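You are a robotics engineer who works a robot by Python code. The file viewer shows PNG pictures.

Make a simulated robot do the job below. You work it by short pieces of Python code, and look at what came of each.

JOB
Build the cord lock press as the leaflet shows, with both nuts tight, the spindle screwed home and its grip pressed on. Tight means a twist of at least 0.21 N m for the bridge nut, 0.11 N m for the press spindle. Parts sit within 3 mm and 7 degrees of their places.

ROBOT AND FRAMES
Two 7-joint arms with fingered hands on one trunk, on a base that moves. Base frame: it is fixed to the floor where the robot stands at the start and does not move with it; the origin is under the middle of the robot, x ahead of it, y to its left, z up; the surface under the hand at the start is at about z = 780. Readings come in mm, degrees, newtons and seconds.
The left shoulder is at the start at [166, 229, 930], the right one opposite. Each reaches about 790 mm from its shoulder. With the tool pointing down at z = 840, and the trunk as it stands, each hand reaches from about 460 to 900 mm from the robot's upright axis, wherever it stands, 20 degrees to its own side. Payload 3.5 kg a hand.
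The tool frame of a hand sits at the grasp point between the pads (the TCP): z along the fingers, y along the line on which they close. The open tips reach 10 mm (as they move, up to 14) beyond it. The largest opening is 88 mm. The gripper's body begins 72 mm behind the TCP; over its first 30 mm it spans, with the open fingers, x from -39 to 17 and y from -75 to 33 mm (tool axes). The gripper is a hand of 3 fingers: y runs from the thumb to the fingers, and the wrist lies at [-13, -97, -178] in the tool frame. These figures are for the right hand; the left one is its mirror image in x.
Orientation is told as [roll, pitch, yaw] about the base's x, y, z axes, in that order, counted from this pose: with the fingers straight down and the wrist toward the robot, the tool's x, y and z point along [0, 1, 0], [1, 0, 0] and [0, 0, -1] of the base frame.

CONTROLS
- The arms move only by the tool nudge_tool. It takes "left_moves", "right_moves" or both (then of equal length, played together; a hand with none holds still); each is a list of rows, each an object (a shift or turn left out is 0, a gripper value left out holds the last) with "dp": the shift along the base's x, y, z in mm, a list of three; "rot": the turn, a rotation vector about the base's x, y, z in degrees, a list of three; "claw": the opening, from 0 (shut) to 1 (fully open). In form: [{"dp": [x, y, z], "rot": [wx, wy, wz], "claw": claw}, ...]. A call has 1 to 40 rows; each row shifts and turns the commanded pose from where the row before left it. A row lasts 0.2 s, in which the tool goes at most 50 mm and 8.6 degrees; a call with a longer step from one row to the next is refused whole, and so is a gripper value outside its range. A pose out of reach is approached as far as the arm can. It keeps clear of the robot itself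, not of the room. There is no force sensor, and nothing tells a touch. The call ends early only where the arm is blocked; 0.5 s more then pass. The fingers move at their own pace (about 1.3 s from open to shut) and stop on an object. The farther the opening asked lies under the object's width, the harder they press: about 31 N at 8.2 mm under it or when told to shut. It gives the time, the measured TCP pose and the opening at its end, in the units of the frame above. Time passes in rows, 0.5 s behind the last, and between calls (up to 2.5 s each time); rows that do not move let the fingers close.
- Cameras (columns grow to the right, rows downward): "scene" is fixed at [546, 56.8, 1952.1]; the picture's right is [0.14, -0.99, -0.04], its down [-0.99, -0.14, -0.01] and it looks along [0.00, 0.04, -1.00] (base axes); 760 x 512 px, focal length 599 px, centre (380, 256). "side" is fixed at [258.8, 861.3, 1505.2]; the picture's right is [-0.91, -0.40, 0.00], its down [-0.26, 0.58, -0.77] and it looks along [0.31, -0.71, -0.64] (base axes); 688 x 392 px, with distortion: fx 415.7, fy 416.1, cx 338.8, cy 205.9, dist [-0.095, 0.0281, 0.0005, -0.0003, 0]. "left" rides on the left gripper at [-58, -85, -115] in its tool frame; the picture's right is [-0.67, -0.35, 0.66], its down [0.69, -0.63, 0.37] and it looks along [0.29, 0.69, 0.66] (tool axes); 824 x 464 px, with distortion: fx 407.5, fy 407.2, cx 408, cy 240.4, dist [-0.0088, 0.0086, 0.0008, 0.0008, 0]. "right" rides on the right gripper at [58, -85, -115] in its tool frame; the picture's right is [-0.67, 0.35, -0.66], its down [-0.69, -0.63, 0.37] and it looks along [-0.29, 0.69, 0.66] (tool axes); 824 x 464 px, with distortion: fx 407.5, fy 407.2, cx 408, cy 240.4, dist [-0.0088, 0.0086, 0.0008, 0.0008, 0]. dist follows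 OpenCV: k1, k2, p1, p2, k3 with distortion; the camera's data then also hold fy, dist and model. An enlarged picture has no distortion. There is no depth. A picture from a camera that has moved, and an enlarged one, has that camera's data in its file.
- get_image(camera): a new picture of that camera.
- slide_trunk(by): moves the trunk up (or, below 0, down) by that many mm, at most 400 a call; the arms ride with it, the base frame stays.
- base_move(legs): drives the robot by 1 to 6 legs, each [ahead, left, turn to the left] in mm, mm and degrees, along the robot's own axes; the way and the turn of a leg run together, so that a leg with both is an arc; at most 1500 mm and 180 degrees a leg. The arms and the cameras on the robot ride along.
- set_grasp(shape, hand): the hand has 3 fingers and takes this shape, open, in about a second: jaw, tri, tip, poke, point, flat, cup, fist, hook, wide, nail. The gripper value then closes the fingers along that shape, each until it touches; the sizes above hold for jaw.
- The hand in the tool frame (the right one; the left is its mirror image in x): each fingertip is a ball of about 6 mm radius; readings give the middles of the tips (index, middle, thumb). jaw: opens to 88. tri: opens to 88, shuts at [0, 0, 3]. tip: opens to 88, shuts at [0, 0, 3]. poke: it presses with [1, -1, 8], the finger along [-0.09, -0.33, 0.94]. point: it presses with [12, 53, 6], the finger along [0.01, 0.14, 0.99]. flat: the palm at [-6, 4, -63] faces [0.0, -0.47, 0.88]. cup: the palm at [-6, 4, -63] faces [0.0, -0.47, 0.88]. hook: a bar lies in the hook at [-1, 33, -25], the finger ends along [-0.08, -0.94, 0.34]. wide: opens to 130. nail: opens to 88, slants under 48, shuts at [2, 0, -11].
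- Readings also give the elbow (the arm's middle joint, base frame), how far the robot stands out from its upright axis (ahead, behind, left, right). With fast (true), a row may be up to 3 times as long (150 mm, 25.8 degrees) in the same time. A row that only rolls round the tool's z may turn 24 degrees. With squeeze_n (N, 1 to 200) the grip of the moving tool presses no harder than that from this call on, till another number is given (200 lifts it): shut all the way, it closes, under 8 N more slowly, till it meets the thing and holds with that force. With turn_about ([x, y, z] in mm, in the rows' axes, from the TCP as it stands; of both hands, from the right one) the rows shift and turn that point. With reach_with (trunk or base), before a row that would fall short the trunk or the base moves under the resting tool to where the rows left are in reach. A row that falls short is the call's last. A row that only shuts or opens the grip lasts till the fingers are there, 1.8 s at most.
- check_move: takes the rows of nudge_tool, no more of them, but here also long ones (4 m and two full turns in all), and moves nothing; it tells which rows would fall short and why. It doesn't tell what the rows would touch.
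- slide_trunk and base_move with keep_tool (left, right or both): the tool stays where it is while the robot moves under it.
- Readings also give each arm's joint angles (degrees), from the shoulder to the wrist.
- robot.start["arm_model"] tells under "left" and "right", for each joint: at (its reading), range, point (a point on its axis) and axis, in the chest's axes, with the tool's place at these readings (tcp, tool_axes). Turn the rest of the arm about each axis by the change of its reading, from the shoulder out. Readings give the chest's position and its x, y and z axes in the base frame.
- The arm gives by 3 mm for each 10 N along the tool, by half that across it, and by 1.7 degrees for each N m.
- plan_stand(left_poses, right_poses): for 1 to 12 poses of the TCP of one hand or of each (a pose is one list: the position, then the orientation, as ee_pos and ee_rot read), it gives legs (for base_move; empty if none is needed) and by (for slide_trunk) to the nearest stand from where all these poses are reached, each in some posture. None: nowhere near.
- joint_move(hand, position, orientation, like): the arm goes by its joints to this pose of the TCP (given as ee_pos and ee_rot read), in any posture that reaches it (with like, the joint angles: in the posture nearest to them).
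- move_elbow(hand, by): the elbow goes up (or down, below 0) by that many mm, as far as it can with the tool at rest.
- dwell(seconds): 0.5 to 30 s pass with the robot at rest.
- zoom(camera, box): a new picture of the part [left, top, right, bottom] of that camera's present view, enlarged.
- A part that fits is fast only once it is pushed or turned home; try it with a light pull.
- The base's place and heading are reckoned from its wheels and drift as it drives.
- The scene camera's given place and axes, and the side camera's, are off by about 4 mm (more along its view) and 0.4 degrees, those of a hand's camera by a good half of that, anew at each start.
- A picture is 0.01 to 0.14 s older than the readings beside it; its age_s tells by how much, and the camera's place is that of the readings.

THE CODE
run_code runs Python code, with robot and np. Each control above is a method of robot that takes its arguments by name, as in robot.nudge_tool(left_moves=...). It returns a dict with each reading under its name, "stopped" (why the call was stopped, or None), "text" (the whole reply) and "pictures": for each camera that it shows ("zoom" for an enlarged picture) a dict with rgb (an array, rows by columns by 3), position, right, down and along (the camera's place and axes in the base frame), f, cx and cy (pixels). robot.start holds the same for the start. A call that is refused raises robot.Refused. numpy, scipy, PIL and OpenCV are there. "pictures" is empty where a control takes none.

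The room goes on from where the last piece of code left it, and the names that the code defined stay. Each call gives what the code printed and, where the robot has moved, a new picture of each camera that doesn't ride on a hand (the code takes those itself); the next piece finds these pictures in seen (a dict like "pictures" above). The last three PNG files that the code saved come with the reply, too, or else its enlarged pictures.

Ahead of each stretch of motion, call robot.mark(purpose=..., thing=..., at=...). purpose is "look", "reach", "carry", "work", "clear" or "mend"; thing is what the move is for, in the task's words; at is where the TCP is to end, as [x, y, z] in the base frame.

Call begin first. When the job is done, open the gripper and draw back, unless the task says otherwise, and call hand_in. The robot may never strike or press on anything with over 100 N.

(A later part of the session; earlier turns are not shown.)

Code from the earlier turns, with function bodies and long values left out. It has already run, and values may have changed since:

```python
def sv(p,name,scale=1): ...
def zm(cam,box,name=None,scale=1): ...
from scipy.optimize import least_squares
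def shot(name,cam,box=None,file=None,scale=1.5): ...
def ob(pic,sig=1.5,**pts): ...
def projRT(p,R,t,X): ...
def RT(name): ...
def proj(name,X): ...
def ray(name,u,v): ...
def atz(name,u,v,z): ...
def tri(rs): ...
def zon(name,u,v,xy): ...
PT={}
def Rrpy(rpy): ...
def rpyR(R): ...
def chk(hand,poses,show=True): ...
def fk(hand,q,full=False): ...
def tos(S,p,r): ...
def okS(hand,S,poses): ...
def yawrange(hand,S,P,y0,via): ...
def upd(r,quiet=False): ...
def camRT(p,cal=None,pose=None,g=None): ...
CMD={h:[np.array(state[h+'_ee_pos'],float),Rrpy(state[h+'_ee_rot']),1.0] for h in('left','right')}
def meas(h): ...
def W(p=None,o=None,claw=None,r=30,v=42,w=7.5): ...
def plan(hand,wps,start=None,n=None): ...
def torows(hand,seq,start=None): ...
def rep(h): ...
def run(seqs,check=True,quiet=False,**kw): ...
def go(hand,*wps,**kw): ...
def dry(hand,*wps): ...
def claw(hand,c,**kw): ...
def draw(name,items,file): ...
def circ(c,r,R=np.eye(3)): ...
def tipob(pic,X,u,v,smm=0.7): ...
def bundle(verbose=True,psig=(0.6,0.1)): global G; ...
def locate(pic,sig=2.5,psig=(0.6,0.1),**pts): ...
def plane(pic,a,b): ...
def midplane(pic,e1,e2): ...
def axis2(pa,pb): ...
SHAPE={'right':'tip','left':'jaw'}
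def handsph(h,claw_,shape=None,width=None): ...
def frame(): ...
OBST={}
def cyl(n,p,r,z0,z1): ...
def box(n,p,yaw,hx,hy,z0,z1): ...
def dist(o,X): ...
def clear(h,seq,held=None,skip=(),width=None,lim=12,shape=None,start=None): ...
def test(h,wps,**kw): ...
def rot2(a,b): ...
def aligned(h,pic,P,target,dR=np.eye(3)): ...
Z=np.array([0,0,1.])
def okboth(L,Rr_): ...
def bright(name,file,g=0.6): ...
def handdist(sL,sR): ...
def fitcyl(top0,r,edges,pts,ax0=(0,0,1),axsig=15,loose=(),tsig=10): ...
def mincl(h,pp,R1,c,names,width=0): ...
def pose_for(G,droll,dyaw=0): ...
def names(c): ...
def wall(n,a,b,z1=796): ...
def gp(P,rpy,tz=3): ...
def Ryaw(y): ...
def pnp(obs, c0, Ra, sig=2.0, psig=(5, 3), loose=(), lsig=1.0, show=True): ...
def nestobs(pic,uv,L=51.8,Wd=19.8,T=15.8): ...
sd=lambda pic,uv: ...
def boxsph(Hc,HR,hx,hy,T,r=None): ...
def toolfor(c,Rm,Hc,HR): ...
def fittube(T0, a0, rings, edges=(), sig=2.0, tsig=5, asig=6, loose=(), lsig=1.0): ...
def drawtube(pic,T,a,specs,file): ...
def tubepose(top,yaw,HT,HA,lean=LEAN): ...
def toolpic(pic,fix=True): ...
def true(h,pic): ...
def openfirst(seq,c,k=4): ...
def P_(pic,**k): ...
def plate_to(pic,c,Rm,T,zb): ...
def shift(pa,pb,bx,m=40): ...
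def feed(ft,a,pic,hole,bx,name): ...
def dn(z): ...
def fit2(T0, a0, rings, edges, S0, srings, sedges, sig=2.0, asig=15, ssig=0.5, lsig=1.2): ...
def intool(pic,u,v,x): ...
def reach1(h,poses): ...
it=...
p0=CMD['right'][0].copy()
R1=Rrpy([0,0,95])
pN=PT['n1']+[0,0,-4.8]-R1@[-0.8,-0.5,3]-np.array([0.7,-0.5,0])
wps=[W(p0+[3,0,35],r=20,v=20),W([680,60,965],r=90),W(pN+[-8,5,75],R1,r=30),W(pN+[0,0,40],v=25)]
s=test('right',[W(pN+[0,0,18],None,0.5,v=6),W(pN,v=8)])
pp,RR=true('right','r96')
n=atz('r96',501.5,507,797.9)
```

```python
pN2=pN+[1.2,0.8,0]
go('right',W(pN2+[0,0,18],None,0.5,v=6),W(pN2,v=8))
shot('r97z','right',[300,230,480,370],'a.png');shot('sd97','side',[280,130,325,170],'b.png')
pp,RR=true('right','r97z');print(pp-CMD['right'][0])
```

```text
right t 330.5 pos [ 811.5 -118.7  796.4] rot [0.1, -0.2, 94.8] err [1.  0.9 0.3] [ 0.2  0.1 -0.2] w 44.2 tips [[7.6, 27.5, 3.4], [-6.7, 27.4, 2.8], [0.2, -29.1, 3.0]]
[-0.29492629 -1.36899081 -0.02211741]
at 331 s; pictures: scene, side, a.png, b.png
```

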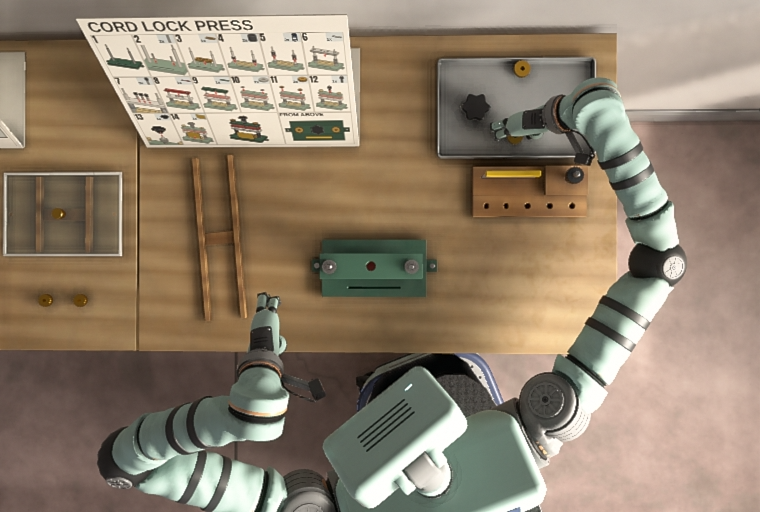

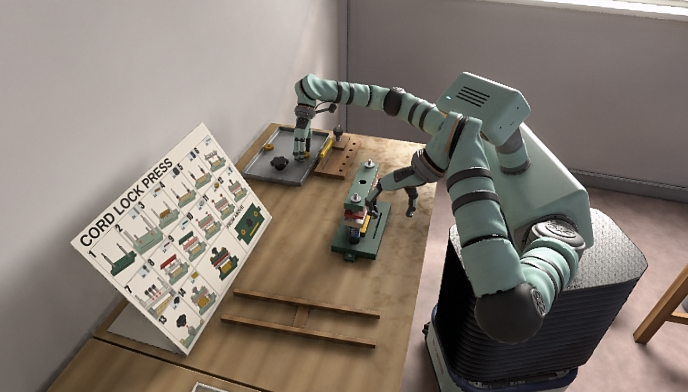

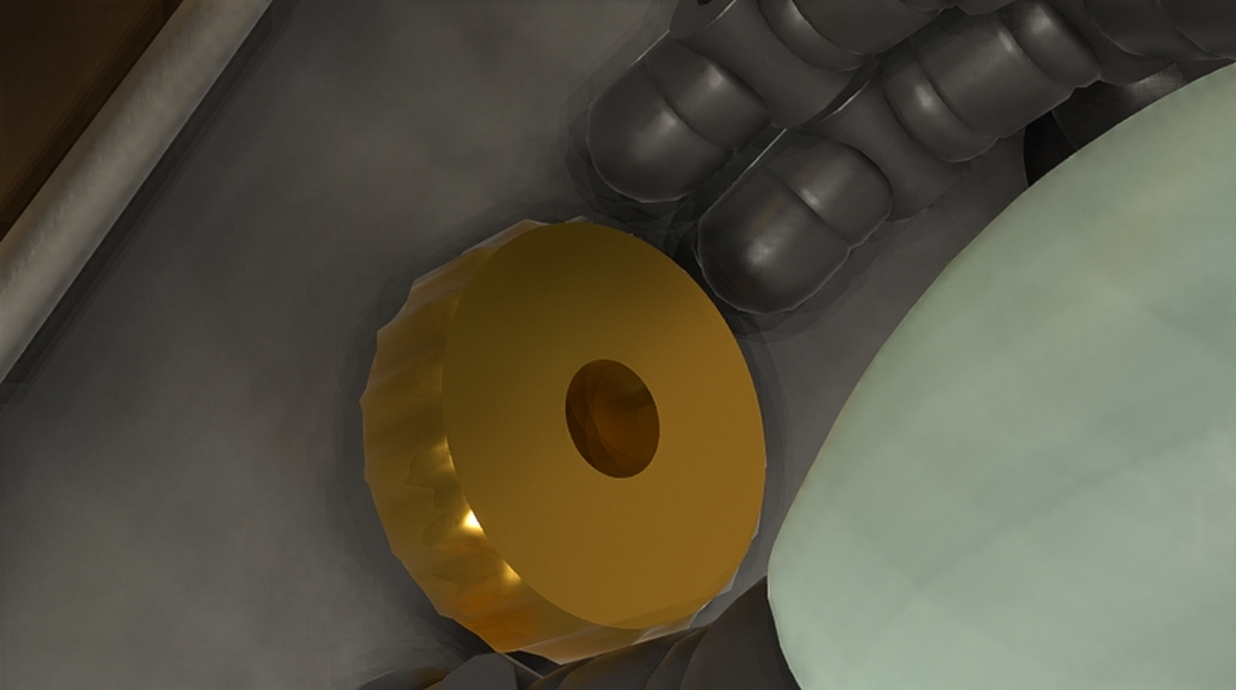

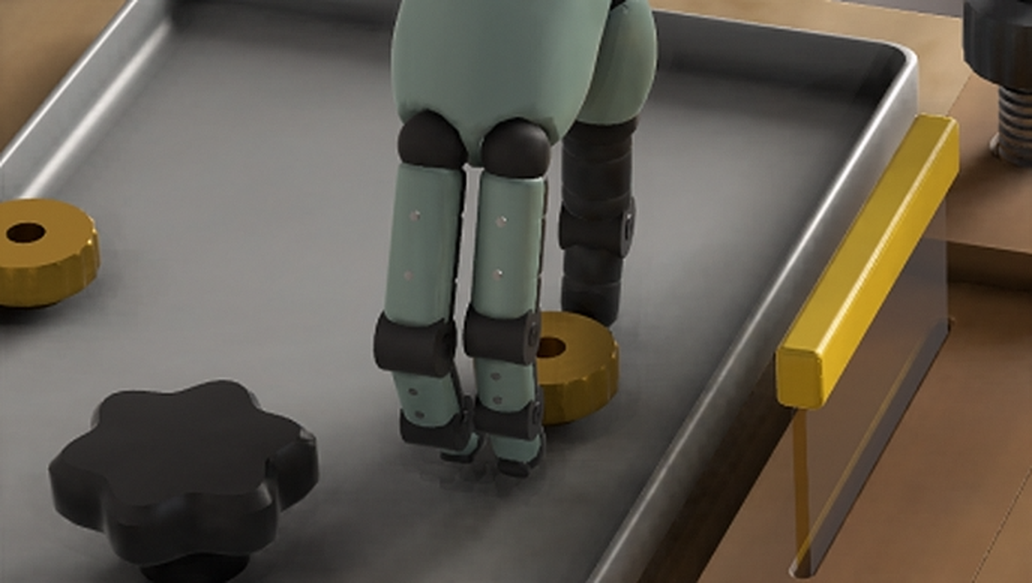

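```python
def ellfit(pic,uv,z):
    P=np.array([atz(pic,u,v,z) for u,v in uv])[:,:2];A=np.c_[2*P,np.ones(len(P))];x=np.linalg.lstsq(A,(P**2).sum(1),rcond=None)[0];r=np.sqrt(x[2]+x[:2]@x[:2]);return x[:2].round(2),round(r,2),(np.linalg.norm(P-x[:2],axis=1)-r).round(2)
o96=[(625,95),(540,116),(470,183),(433,300),(445,410),(490,498),(570,563),(655,581),(750,552),(820,475),(848,350),(825,235),(760,148),(690,107)]
h96=[(643,260),(603,281),(589,325),(605,378),(655,402),(695,382),(710,337),(692,283)]
o97=[(573,222),(510,243),(460,300),(443,385),(460,480),(505,560),(570,612),(630,629),(700,608),(750,545),(765,460),(750,370),(705,288),(640,237)]
h97=[(606,359),(577,374),(566,410),(582,455),(620,478),(648,463),(659,427),(643,380)]
print(ellfit('r96z',o96,797.9),ellfit('r96z',h96,797.9));print(ellfit('r97z',o97,797.9),ellfit('r97z',h97,797.9))
c=np.r_[ellfit('r97z',h97,797.9)[0],797.9];print(RR.T@(c-pp))
```

```text
(array([ 809.69, -120.79]), np.float64(15.15), array([-0.05, -0.02, -0.07, -0.11,  0.03,  0.16,  0.13, -0.03, -0.13, -0.09, -0.09,  0.2 ,  0.1 , -0.03])) (array([ 809.66, -120.85]), np.float64(4.44), array([-0.  , -0.02, -0.06,  0.09, -0.02, -0.02, -0.03,  0.06]))
(array([ 808.84, -120.48]), np.float64(15.1), array([-0.05, -0.16,  0.03, -0.03, -0.02,  0.06,  0.03,  0.09, -0.02, -0.06, -0.18,  0.01,  0.22,  0.08])) (array([ 808.8 , -120.56]), np.float64(4.38), array([ 0.03, -0.08, -0.01,  0.02,  0.08, -0.08, -0.05,  0.08]))
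[ 1.41004927  0.49887582 -1.82571268]
at 331 s; pictures: none, as the robot has not moved
```

```python
claw('right',0,squeeze_n=12)
shot('r98z','right',[300,230,480,370],'a.png')
robot.mark(purpose='carry',thing='bridge nut',at=[516.6,180.7,957])
go('right',W(CMD['right'][0]+[0,0,35],v=12))
shot('r99z','right',[300,230,480,370],'b.png');shot('sd99','side',[280,120,325,160],'c.png')
```

```text
right t 332.0 pos [ 811.6 -118.9  796.4] rot [0.1, -0.2, 94.8] err [1.1 0.7 0.3] [ 0.2  0.1 -0.2] w 24.3 tips [[7.6, 17.1, 3.2], [-7.2, 16.5, 4.0], [-0.1, -20.2, 1.9]]
right t 333.6 pos [ 811.3 -120.1  830.7] rot [0.1, -0.2, 94.8] err [ 0.8 -0.5 -0.4] [ 0.2  0.1 -0.2] w 23.3 tips [[7.6, 17.1, 3.2], [-8.3, 17.1, 2.5], [-0.4, -19.4, 1.8]]
at 334 s; pictures: scene, side, a.png, b.png, c.png
```

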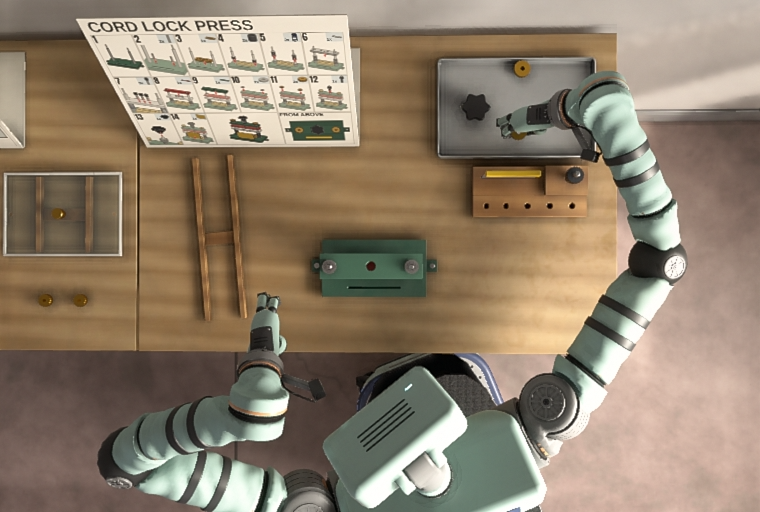

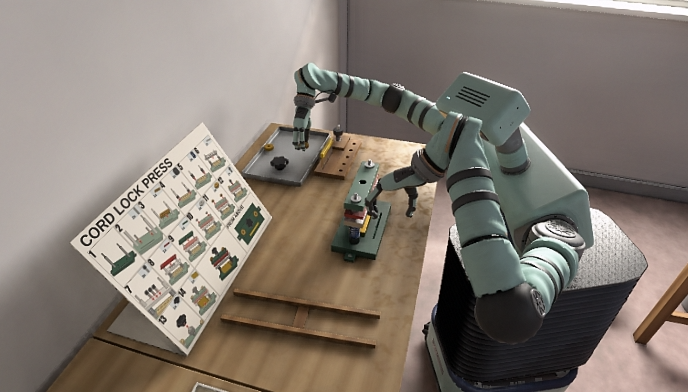

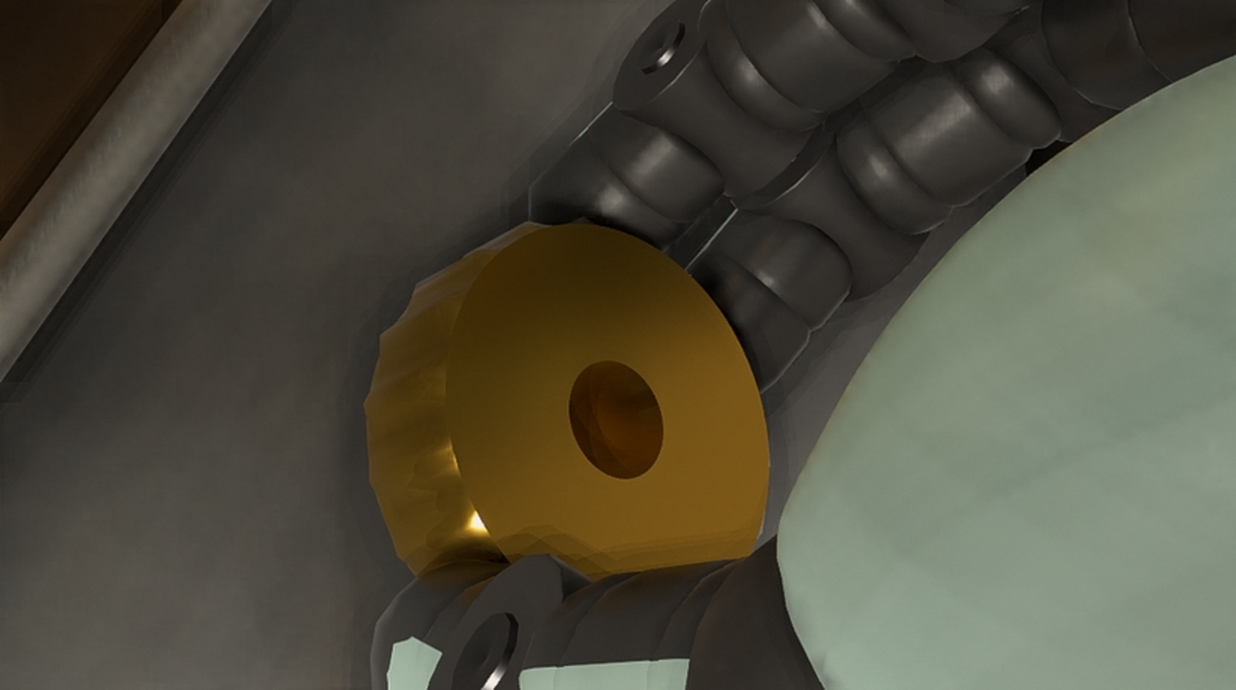

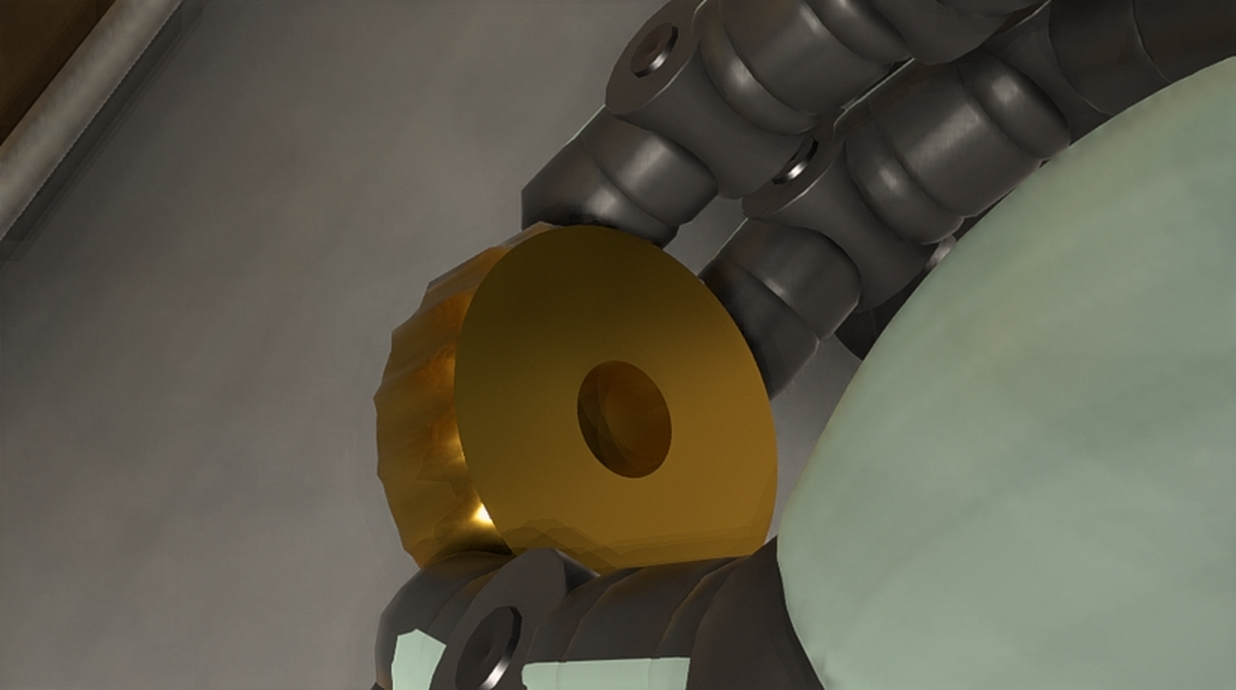

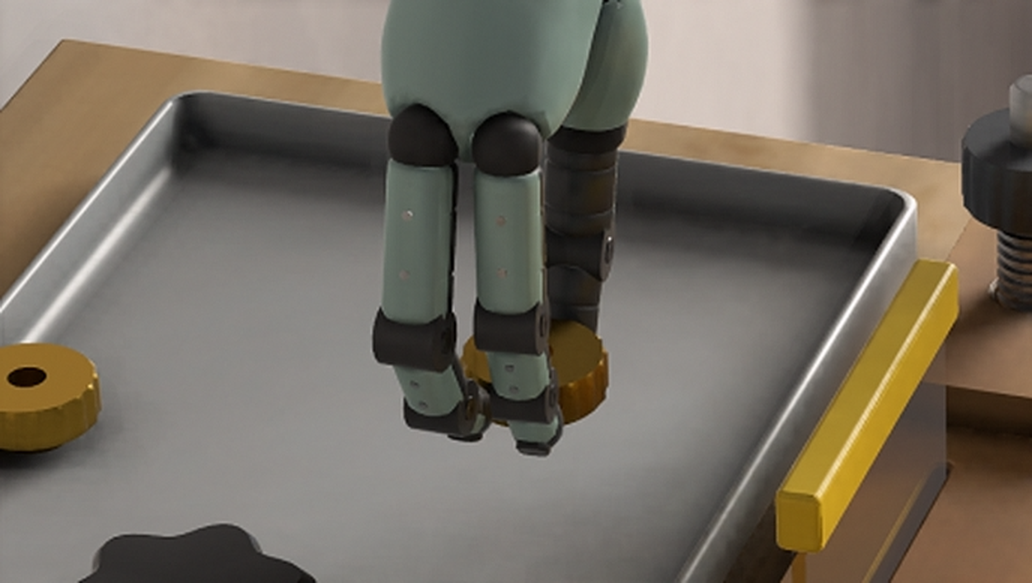

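```python
OBST.pop('n1',None)
pp,RR=true('right','r99z')
rings=[('r99z',15,0,[(580,225),(520,243),(472,295),(455,375),(466,460),(505,545),(772,520),(777,450),(757,365),(710,290),(650,241)]),
('r99z',4.35,0,[(615,361),(588,374),(577,408),(593,452),(633,478),(661,464),(672,428),(654,381)])]
T,a=fittube(pp+RR@[1,0,-2.5],Z,rings,asig=8)
HTn=RR.T@(T-pp);HAn=RR.T@a;print(HTn,HAn)
drawtube('r99z',T,a,[(15,0),(4.35,0),(15,10)],'a.png')
for y in (160,150,140):
    print(y,reach1('right',[([640,90,985],[0,0,100])]+[([516.6,180.7,958],[0,0,yy]) for yy in range(y,-41,-20)]))
```

```text
top [ 808.67 -121.55  834.92] tilt xy [-1.1  0.7] sd [0.31 0.63 0.78] [0.6 0.6] res [-0.4 -0.3  0.8 -0.5 -0.5  0.8  0.1 -0.2 -0.  -0.3  0.2 -0.   0.1  0.4 -0.4  0.1 -0.2  0.3  0.5] off []
[ 1.09818044  0.26037405 -3.02129226] [ 0.01803304  0.01716671 -0.99969001]
160 row 2, 12 joint 5 at its end (1  short by 16.0 mm
150 row 11 joint 1, 5 at its end  short by 1.0 mm
140 row 11 joint 1, 5 at its end  short by 1.0 mm
at 334 s; pictures: scene, side, a.png
```

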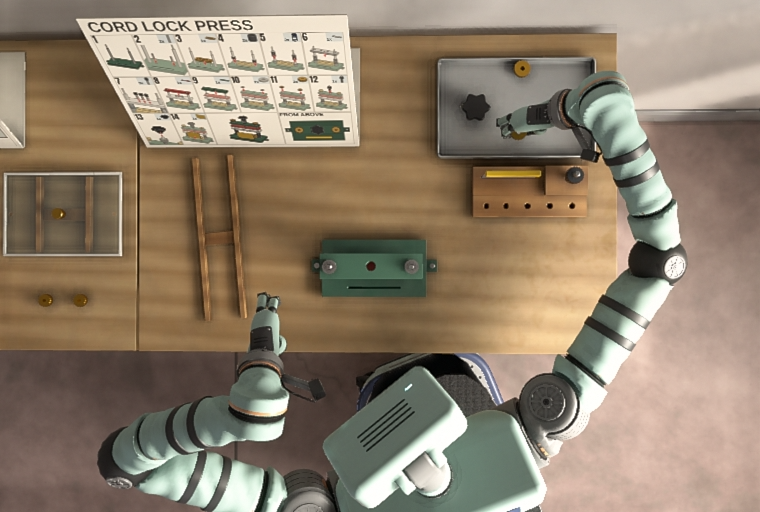

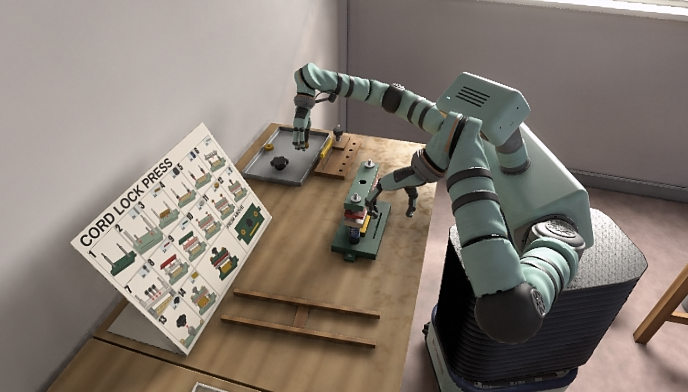

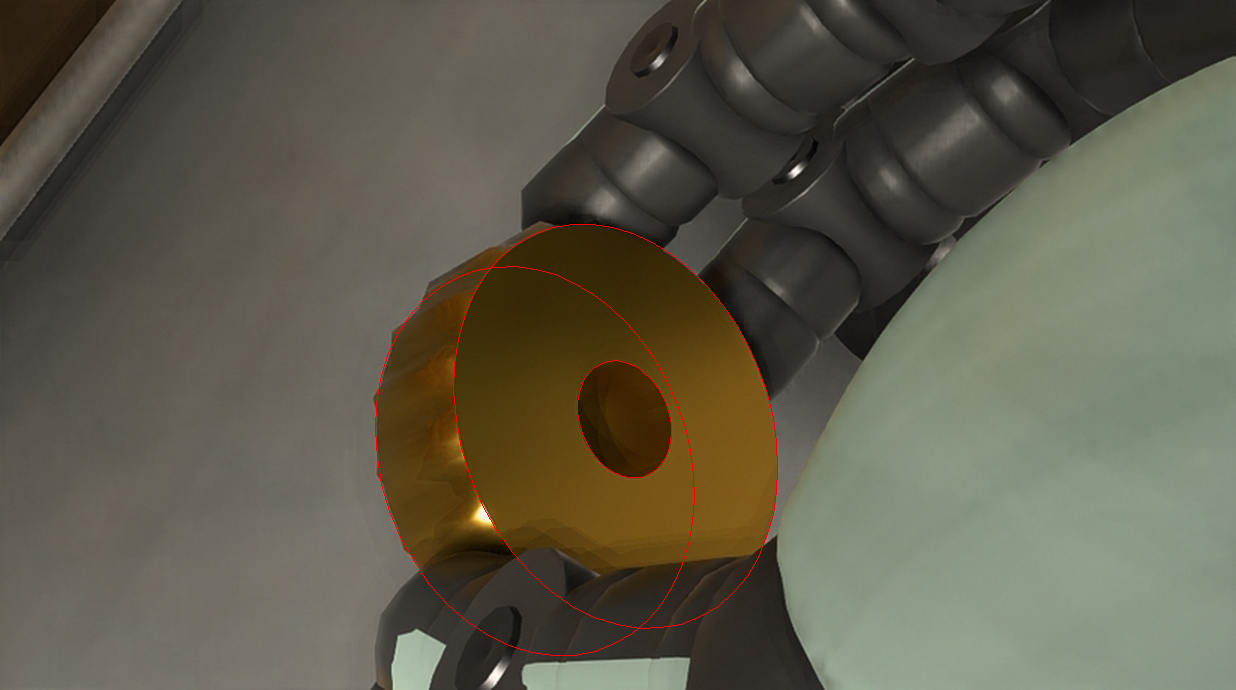

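```python
pT,R1=tubepose(PT['sL']+[0,0,20],145,HTn,HAn,lean=0);pT=pT-[0.8,0,0.5];print(pT)
wps=[W(CMD['right'][0]+[-15,10,70],None,r=50,v=30),W([650,80,990],[0,0,105],r=70,v=40,w=7),W(pT+[12,-6,16],R1,r=14,v=30),W(pT,v=8)]
s=test('right',wps,held=[(HTn+[0,0,5],16),(HTn+[0,0,8],9)]);handdist([CMD['left']]*len(s),s)
for y in(145,120,90,60,45,30,15,0):
    q=[(pT,Rrpy([0,0,y]),0.45)]*7;print(y,end=' ');handdist([CMD['left']]*7,q)
run({'right':s})
shot('r100z','right',[280,230,480,390],'b.png');shot('sd100','side',[338,168,378,203],'c.png');shot('l100','left',[490,30,620,135],'a.png')
```

```text
[516.59734887 181.40617016 959.80454021]
rows 19 near: {'studL': (-1.1, 'held', 18), 'wL': (11.5, 'held', 18)}
every row is in reach
hands (47, 18, 'index', 'middle')
145 hands (36, 6, 'index', 'middle')
120 hands (43, 5, 'index', 'index')
90 hands (52, 6, 'index', 'index')
60 hands (26, 6, 'camera', 'camera')
45 hands (15, 6, 'camera', 'camera')
30 hands (9, 5, 'wrist', 'camera')
15 hands (-12, 5, 'palm', 'camera')
0 hands (-15, 6, 'palm', 'camera')
right t 338.4 pos [515.5 181.5 960.3] rot [0.7, -1.0, 144.6] err [-1.1  0.1  0.5] [ 0.3 -0.2 -0.4] w 23.0 tips [[7.9, 16.5, 3.3], [-7.3, 16.0, 2.6], [-0.1, -20.1, 2.1]]
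at 338 s; pictures: scene, side, b.png, c.png, a.png
```

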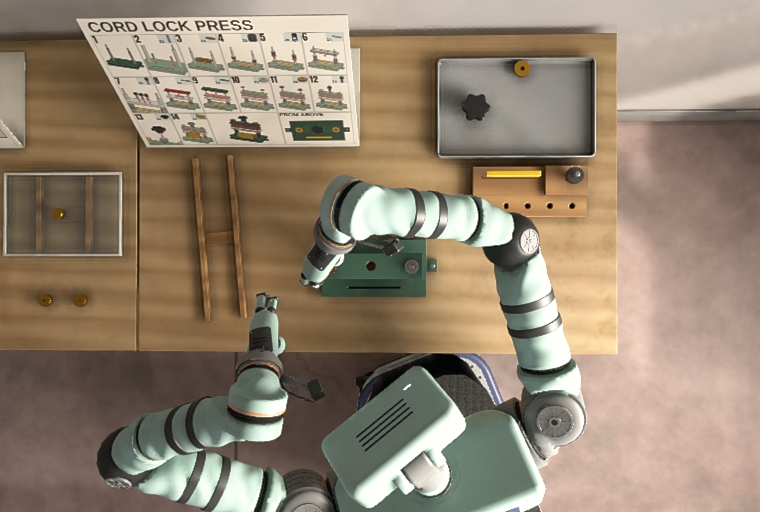

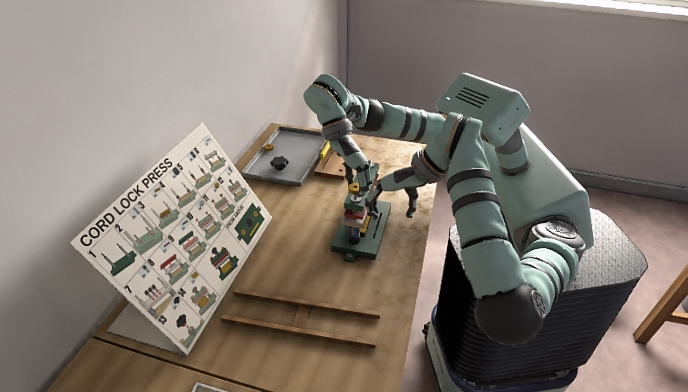

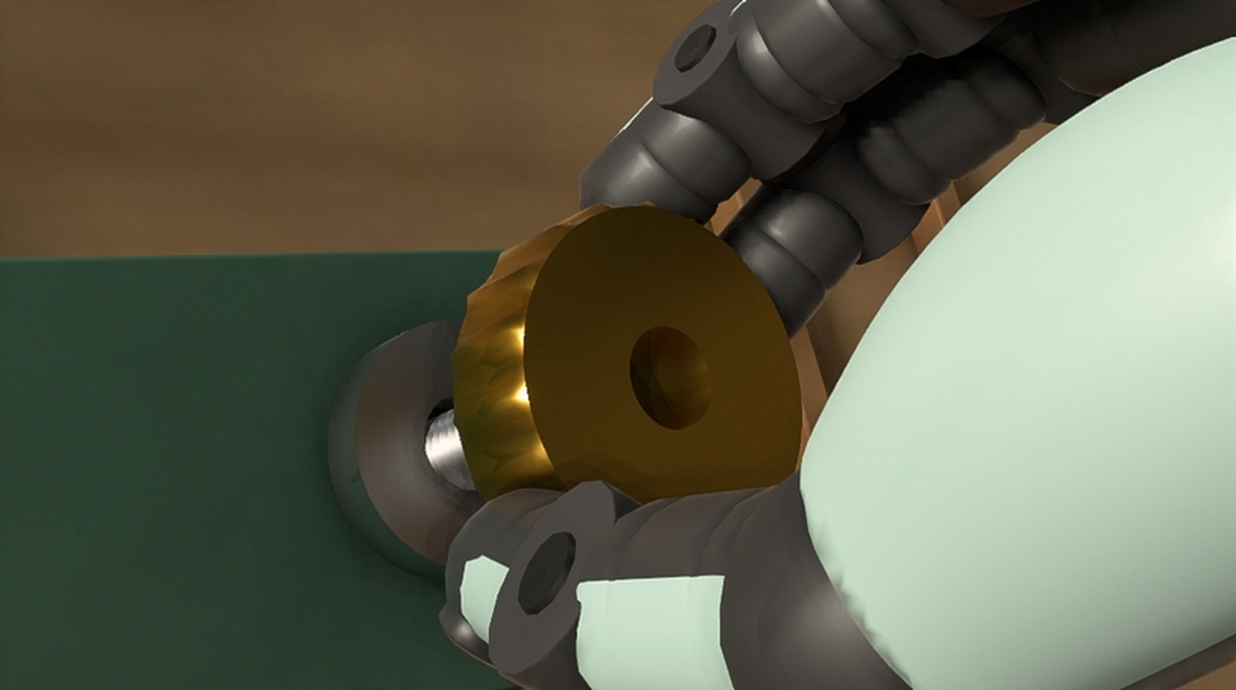

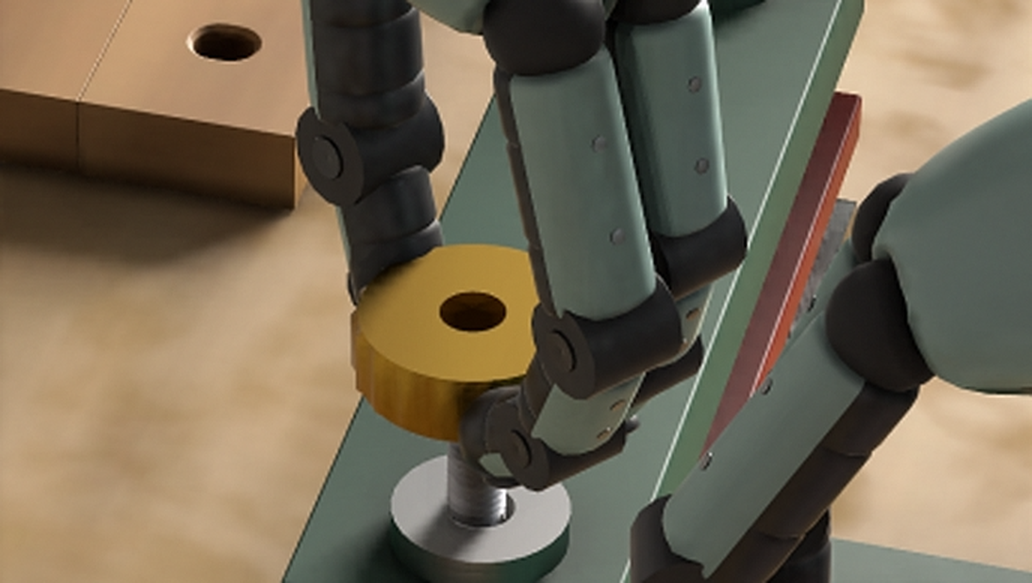

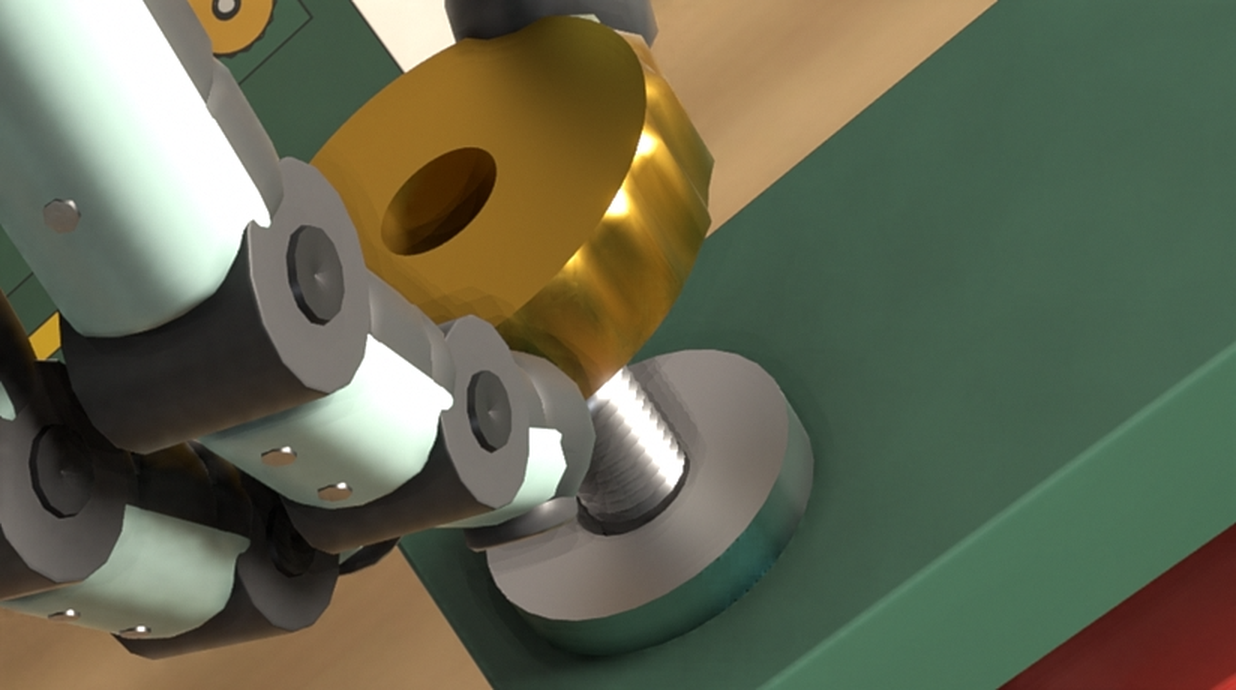

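```python
pp,RR=true('right','r100z')
rings=[('r100z',15,0,[(632,207),(580,224),(540,272),(524,345),(533,420),(555,470),(800,455),(801,395),(785,325),(745,262),(690,219)]),
('r100z',4.35,0,[(662,326),(638,339),(630,370),(643,407),(677,430),(702,416),(711,386),(696,344)]),
('sd100',15,0,[(480,244),(420,255),(375,282),(356,320),(375,357),(430,378),(490,380),(525,251)]),('sd100',4.35,0,[(473,292),(440,312),(473,331),(506,312)]),
('l100',15,0,[(585,19),(630,42),(646,95),(628,175),(575,255),(520,308),(440,52),(370,100),(320,152)]),('l100',4.35,0,[(475,147),(496,168),(480,212),(440,245),(402,254),(382,235),(396,193),(435,159)])]
se=[('sd100',4,[(448,455),(448,500),(507,495)]),('l100',4,[(630,371),(655,410),(683,452)])]
sr=[('l100',4,12.9,[(600,517),(640,515),(675,487)]),('r100z',4,12.9,[(432,423),(426,445),(435,468),(455,485)]),('sd100',4,12.9,[(478,526)])]
T,a,S,of=fit2(pp+RR@HTn,Z,rings,[],[516.7,180.55,943.35],sr,se,ssig=0.3)
print(T-15*a-S, RR.T@(T-pp-of['right']),RR.T@a, pp+of['right']-CMD['right'][0])
```

```text
top [518.09 180.73 961.75] tilt [1.3 0.3] [0.3 0.3] stud [516.52 180.71 943.15] T-S [ 1.58  0.02 18.6 ] sd [0.12 0.09 0.15] cam off {'left': [0.97, -0.51, 0.5], 'right': [1.14, 0.4, -0.27]}
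res [-0.5 -0.1  0.  -0.3  0.4  0.1  0.6 -0.2  0.5 -0.2 -0.3  0.2  0.4  0.1 -0.4  0.3 -0.3  0.1  0.2  0.9 -0.9 -1.6  0.8  2.4  0.2 -0.7  1.1  0.7 -0.6
 -1.   0.3 -0.4  0.8 -0.3  0.5  0.5  0.4 -0.1  0.4 -0.1  0.2 -0.3  0.2 -0.1  0.   0.4  0.6  0. ] [-1.5 -0.1  0.7  0.   0.8 -0.2 -0.6  1.   0.3 -0.3 -0.3 -0.2 -0.8 -1. ]
[ 1.22372377 -0.05599014  3.60480127] [ 0.07717114  0.04081226 -2.52269067] [-0.00670844  0.00065889 -0.99997728] [ 1.52317524 -0.63467137 -0.57385803]
at 338 s; pictures: none, as the robot has not moved
```

```python
SL=np.array([516.6,180.65,943.25])
pA=CMD['right'][0]-np.r_[(T-S)[:2]-2.5*a[:2],0];RA=Rrpy([0,0,145]);print(pA,SL-pA)
go('right',W(pA+[0,0,-1.5],RA,v=1.5,w=1,r=0),W(pA+[0,0,-6.5],v=1.8))
shot('r101z','right',[280,230,480,390],'b.png');shot('sd101','side',[338,168,378,203],'c.png');shot('l101','left',[490,30,620,135],'a.png')
```

```text
[515.07933679 181.3958427  959.80454021] [  1.52066321  -0.7458427  -16.55454021]
right t 339.9 pos [515.6 180.7 955. ] rot [0.1, -0.3, 145.1] err [ 0.5 -0.7  1.7] [0.1 0.3 0.1] w 22.5 tips [[7.9, 16.5, 3.3], [-8.2, 17.0, 3.2], [-0.1, -20.4, 2.7]]
at 340 s; pictures: scene, side, b.png, c.png, a.png
```

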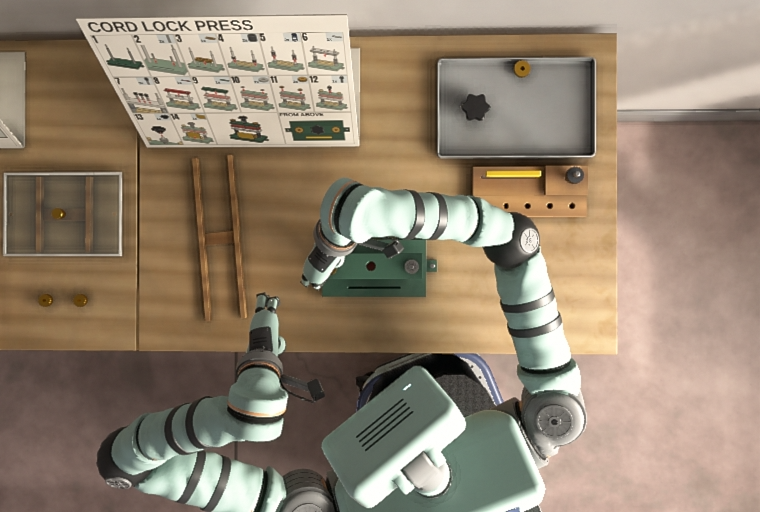

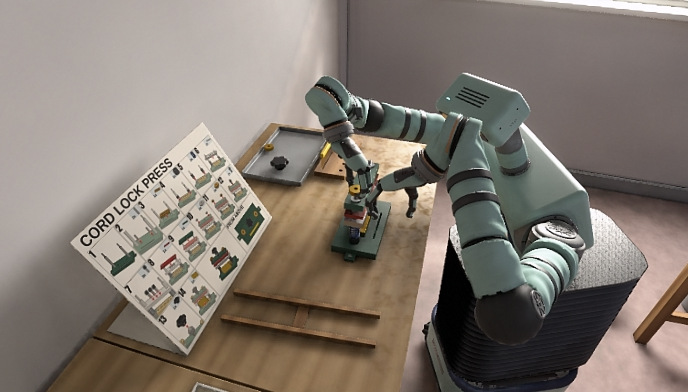

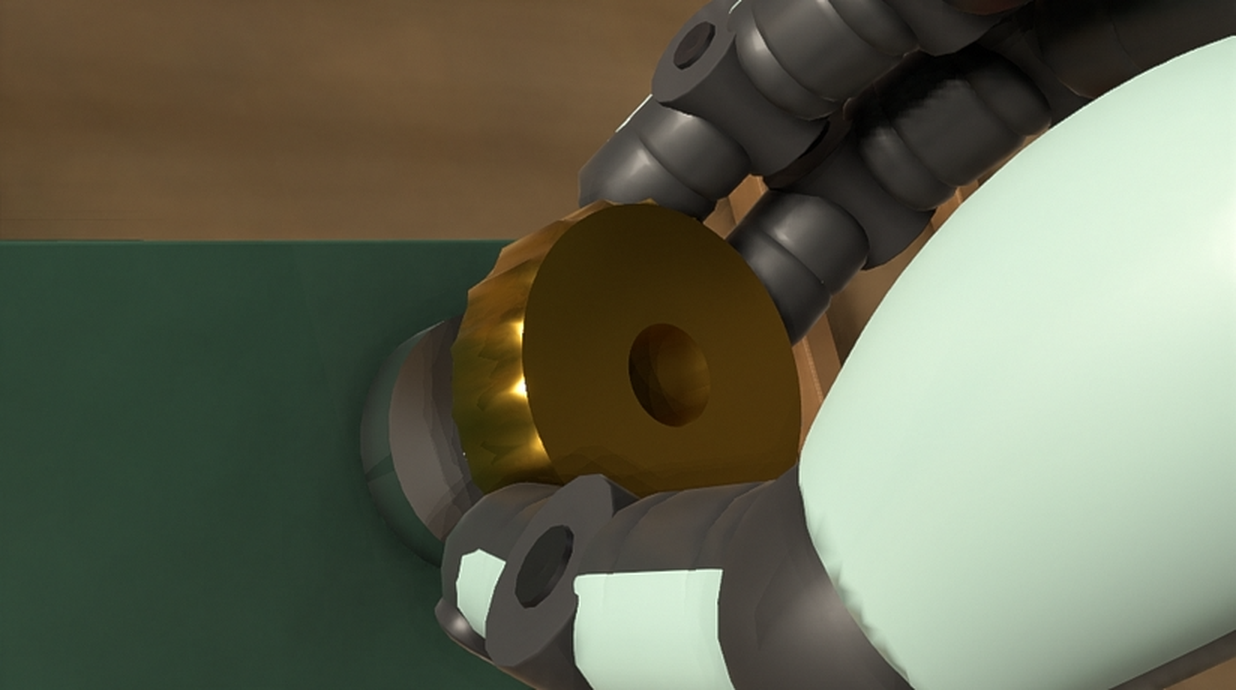

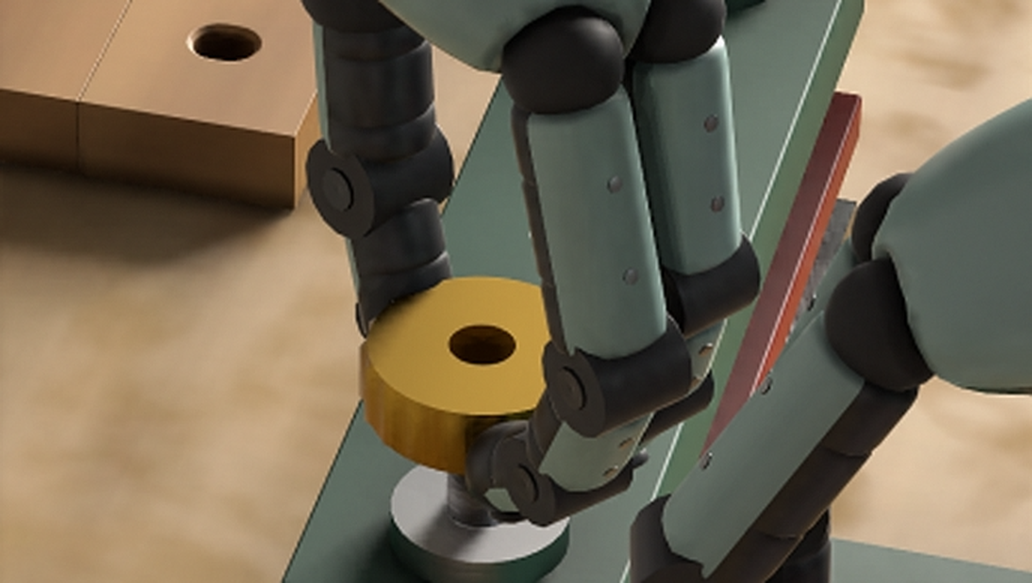

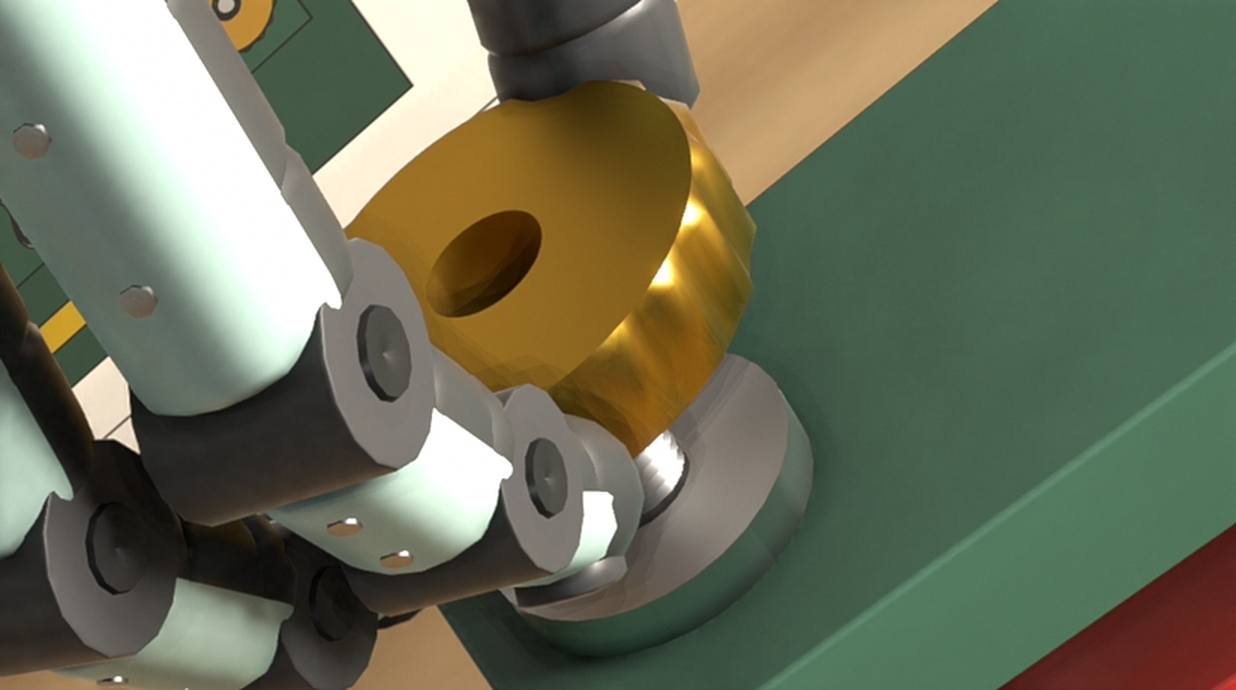

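```python
bR=np.array([0.08,-0.5,0]);eR=np.array([-0.714,-1.237,0])
def onaxis(h,S,yaw,z,hin=(0.08,0.04)):
    R1=Rrpy([0,0,yaw]);b,e=(bR,eR) if h=='right' else (bL,eL)
    p=np.array([S[0],S[1],0])-b-R1@(e+[hin[0],hin[1],0]);p[2]=z;return p,R1
def turnseq(h,S,y0,y1,z0,z1,c,step=8.,hin=(0.08,0.04)):
    n=int(np.ceil(abs(y1-y0)/step+1));w=np.ones(n);w[0]=w[-1]=0.5;u=np.cumsum(w)/w.sum()
    return [(*onaxis(h,S,y0+(y1-y0)*t,z0+(z1-z0)*t,hin),c) for t in u]
print(onaxis('right',SL,145,0)[0],CMD['right'][0])
z0=CMD['right'][0][2]
for st in (8,14,22):
    s=turnseq('right',SL,145,55,z0,z0-0.5,0,st)
    try: print(st,robot.check_move(right_moves=torows('right',s))['text'].split('\n')[0])
    except Exception as e: print(st,e)
robot.mark(purpose='work',thing='bridge nut',at=[516.6,180.7,943])
s=turnseq('right',SL,145,55,z0,z0-0.5,0,8)
run({'right':s})
shot('r102z','right',[280,230,480,390],'b.png');shot('sd102','side',[338,168,378,203],'c.png');shot('l102','left',[490,30,620,135],'a.png')
```

```text
[515.17582754 181.3172286    0.        ] [515.07933679 181.3958427  953.30454021]
8 every row is in reach
14 every row is in reach
22 every row is in reach
right t 342.8 pos [516.8 182.2 954.4] rot [-0.2, -0.2, 54.8] err [ 0.1 -0.3  1.6] [ 0.  -0.3 -0.2] w 22.5 tips [[7.9, 16.5, 3.3], [-8.2, 17.0, 3.2], [0.4, -18.6, 2.1]]
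at 343 s; pictures: scene, side, b.png, c.png, a.png
```

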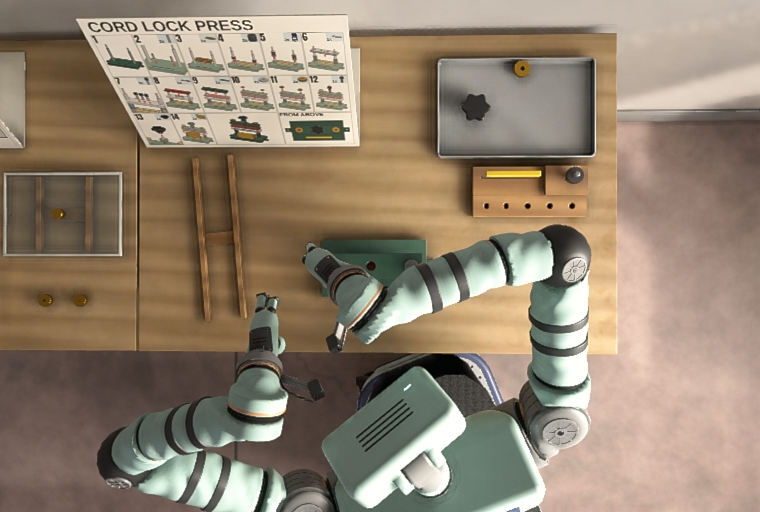

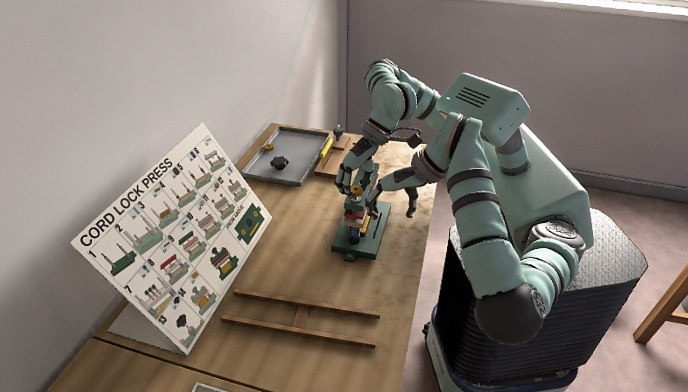

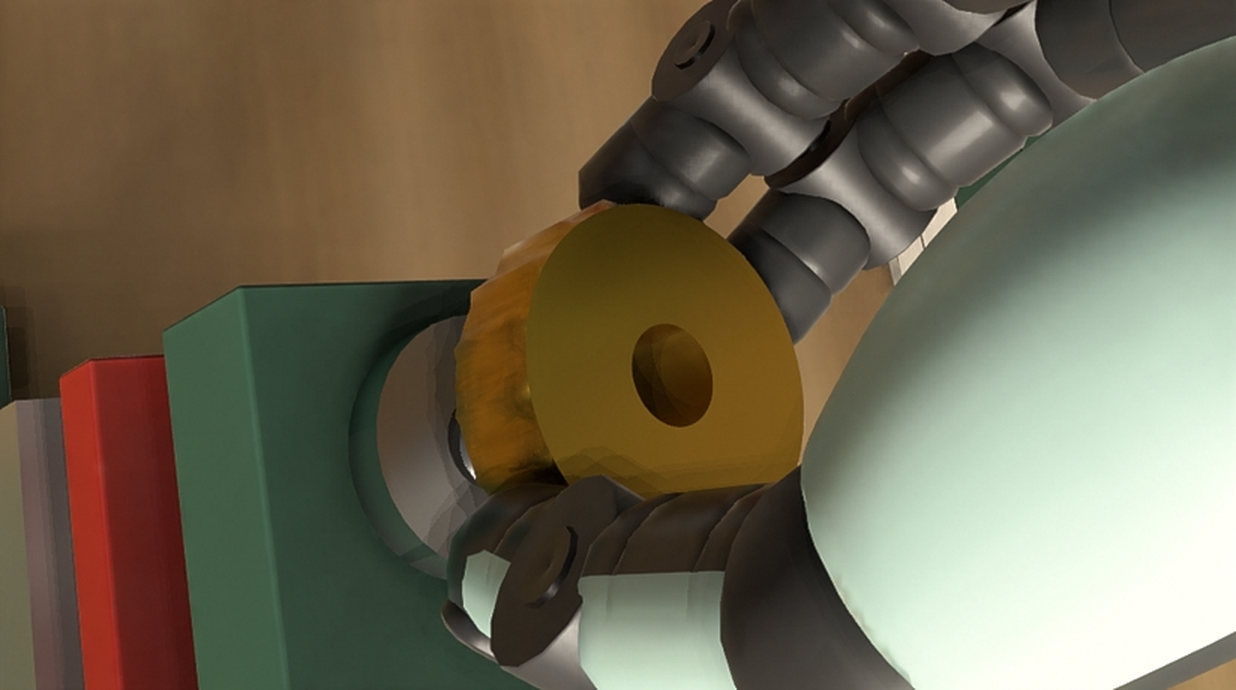

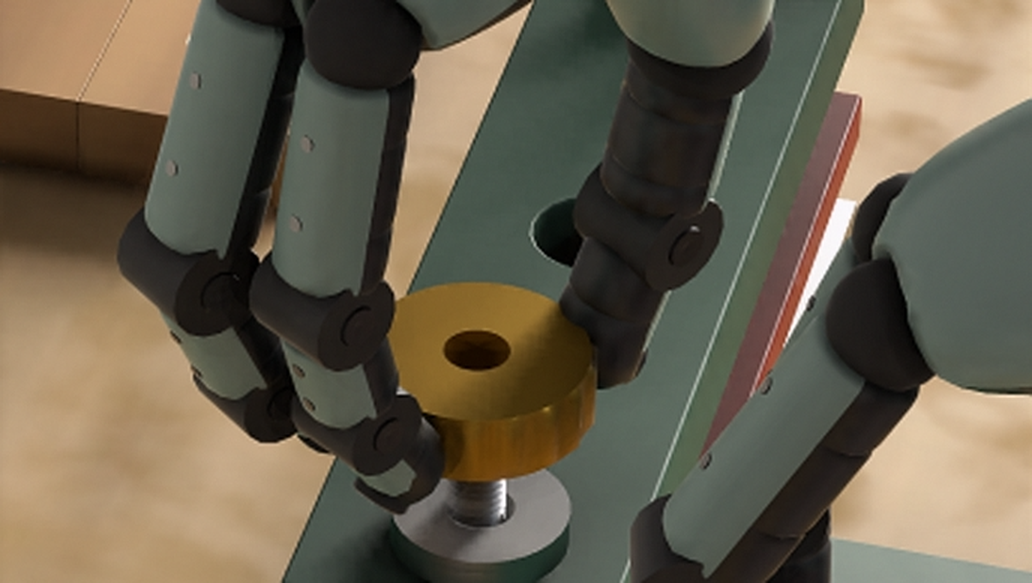

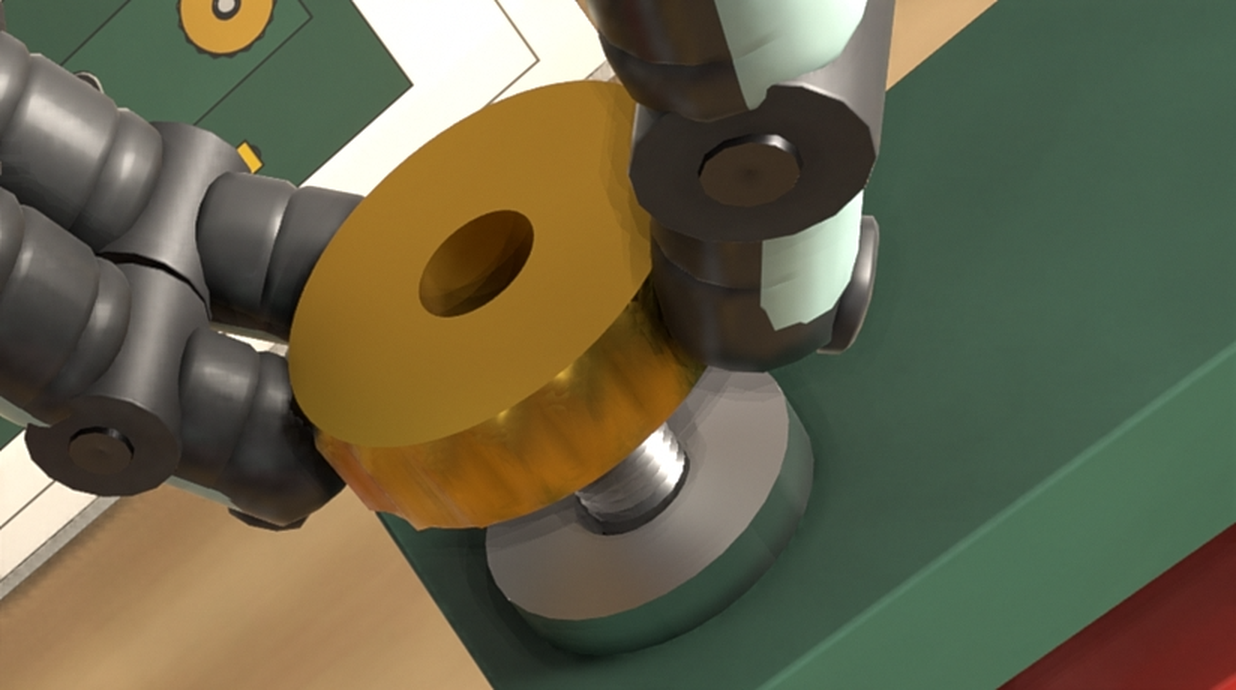

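```python
ofL=of['left'].copy()
def nutL(sd,lf):
    s=least_squares(lambda x:np.r_[(proj('sd100',x)[0]-sd)/7.9,(proj('l100',x-ofL)[0]-lf)/14],SL+[0,0,13]);return (s.x-SL).round(2),s.fun.round(2)
print(nutL((473,311.7),(439,200.7)),nutL((482.5,344.7),(484,263.5)),nutL((477,350.3),(476.5,262.5)))
```

```text
(array([ 1.36,  0.04, 18.68]), array([ 0.02,  0.05, -0.02, -0.05])) (array([-0.16, -0.21, 13.27]), array([ 0.14,  0.29, -0.09, -0.28])) (array([ 0.54,  0.3 , 12.85]), array([ 0.01,  0.02, -0.01, -0.02]))
at 343 s; pictures: none, as the robot has not moved
```

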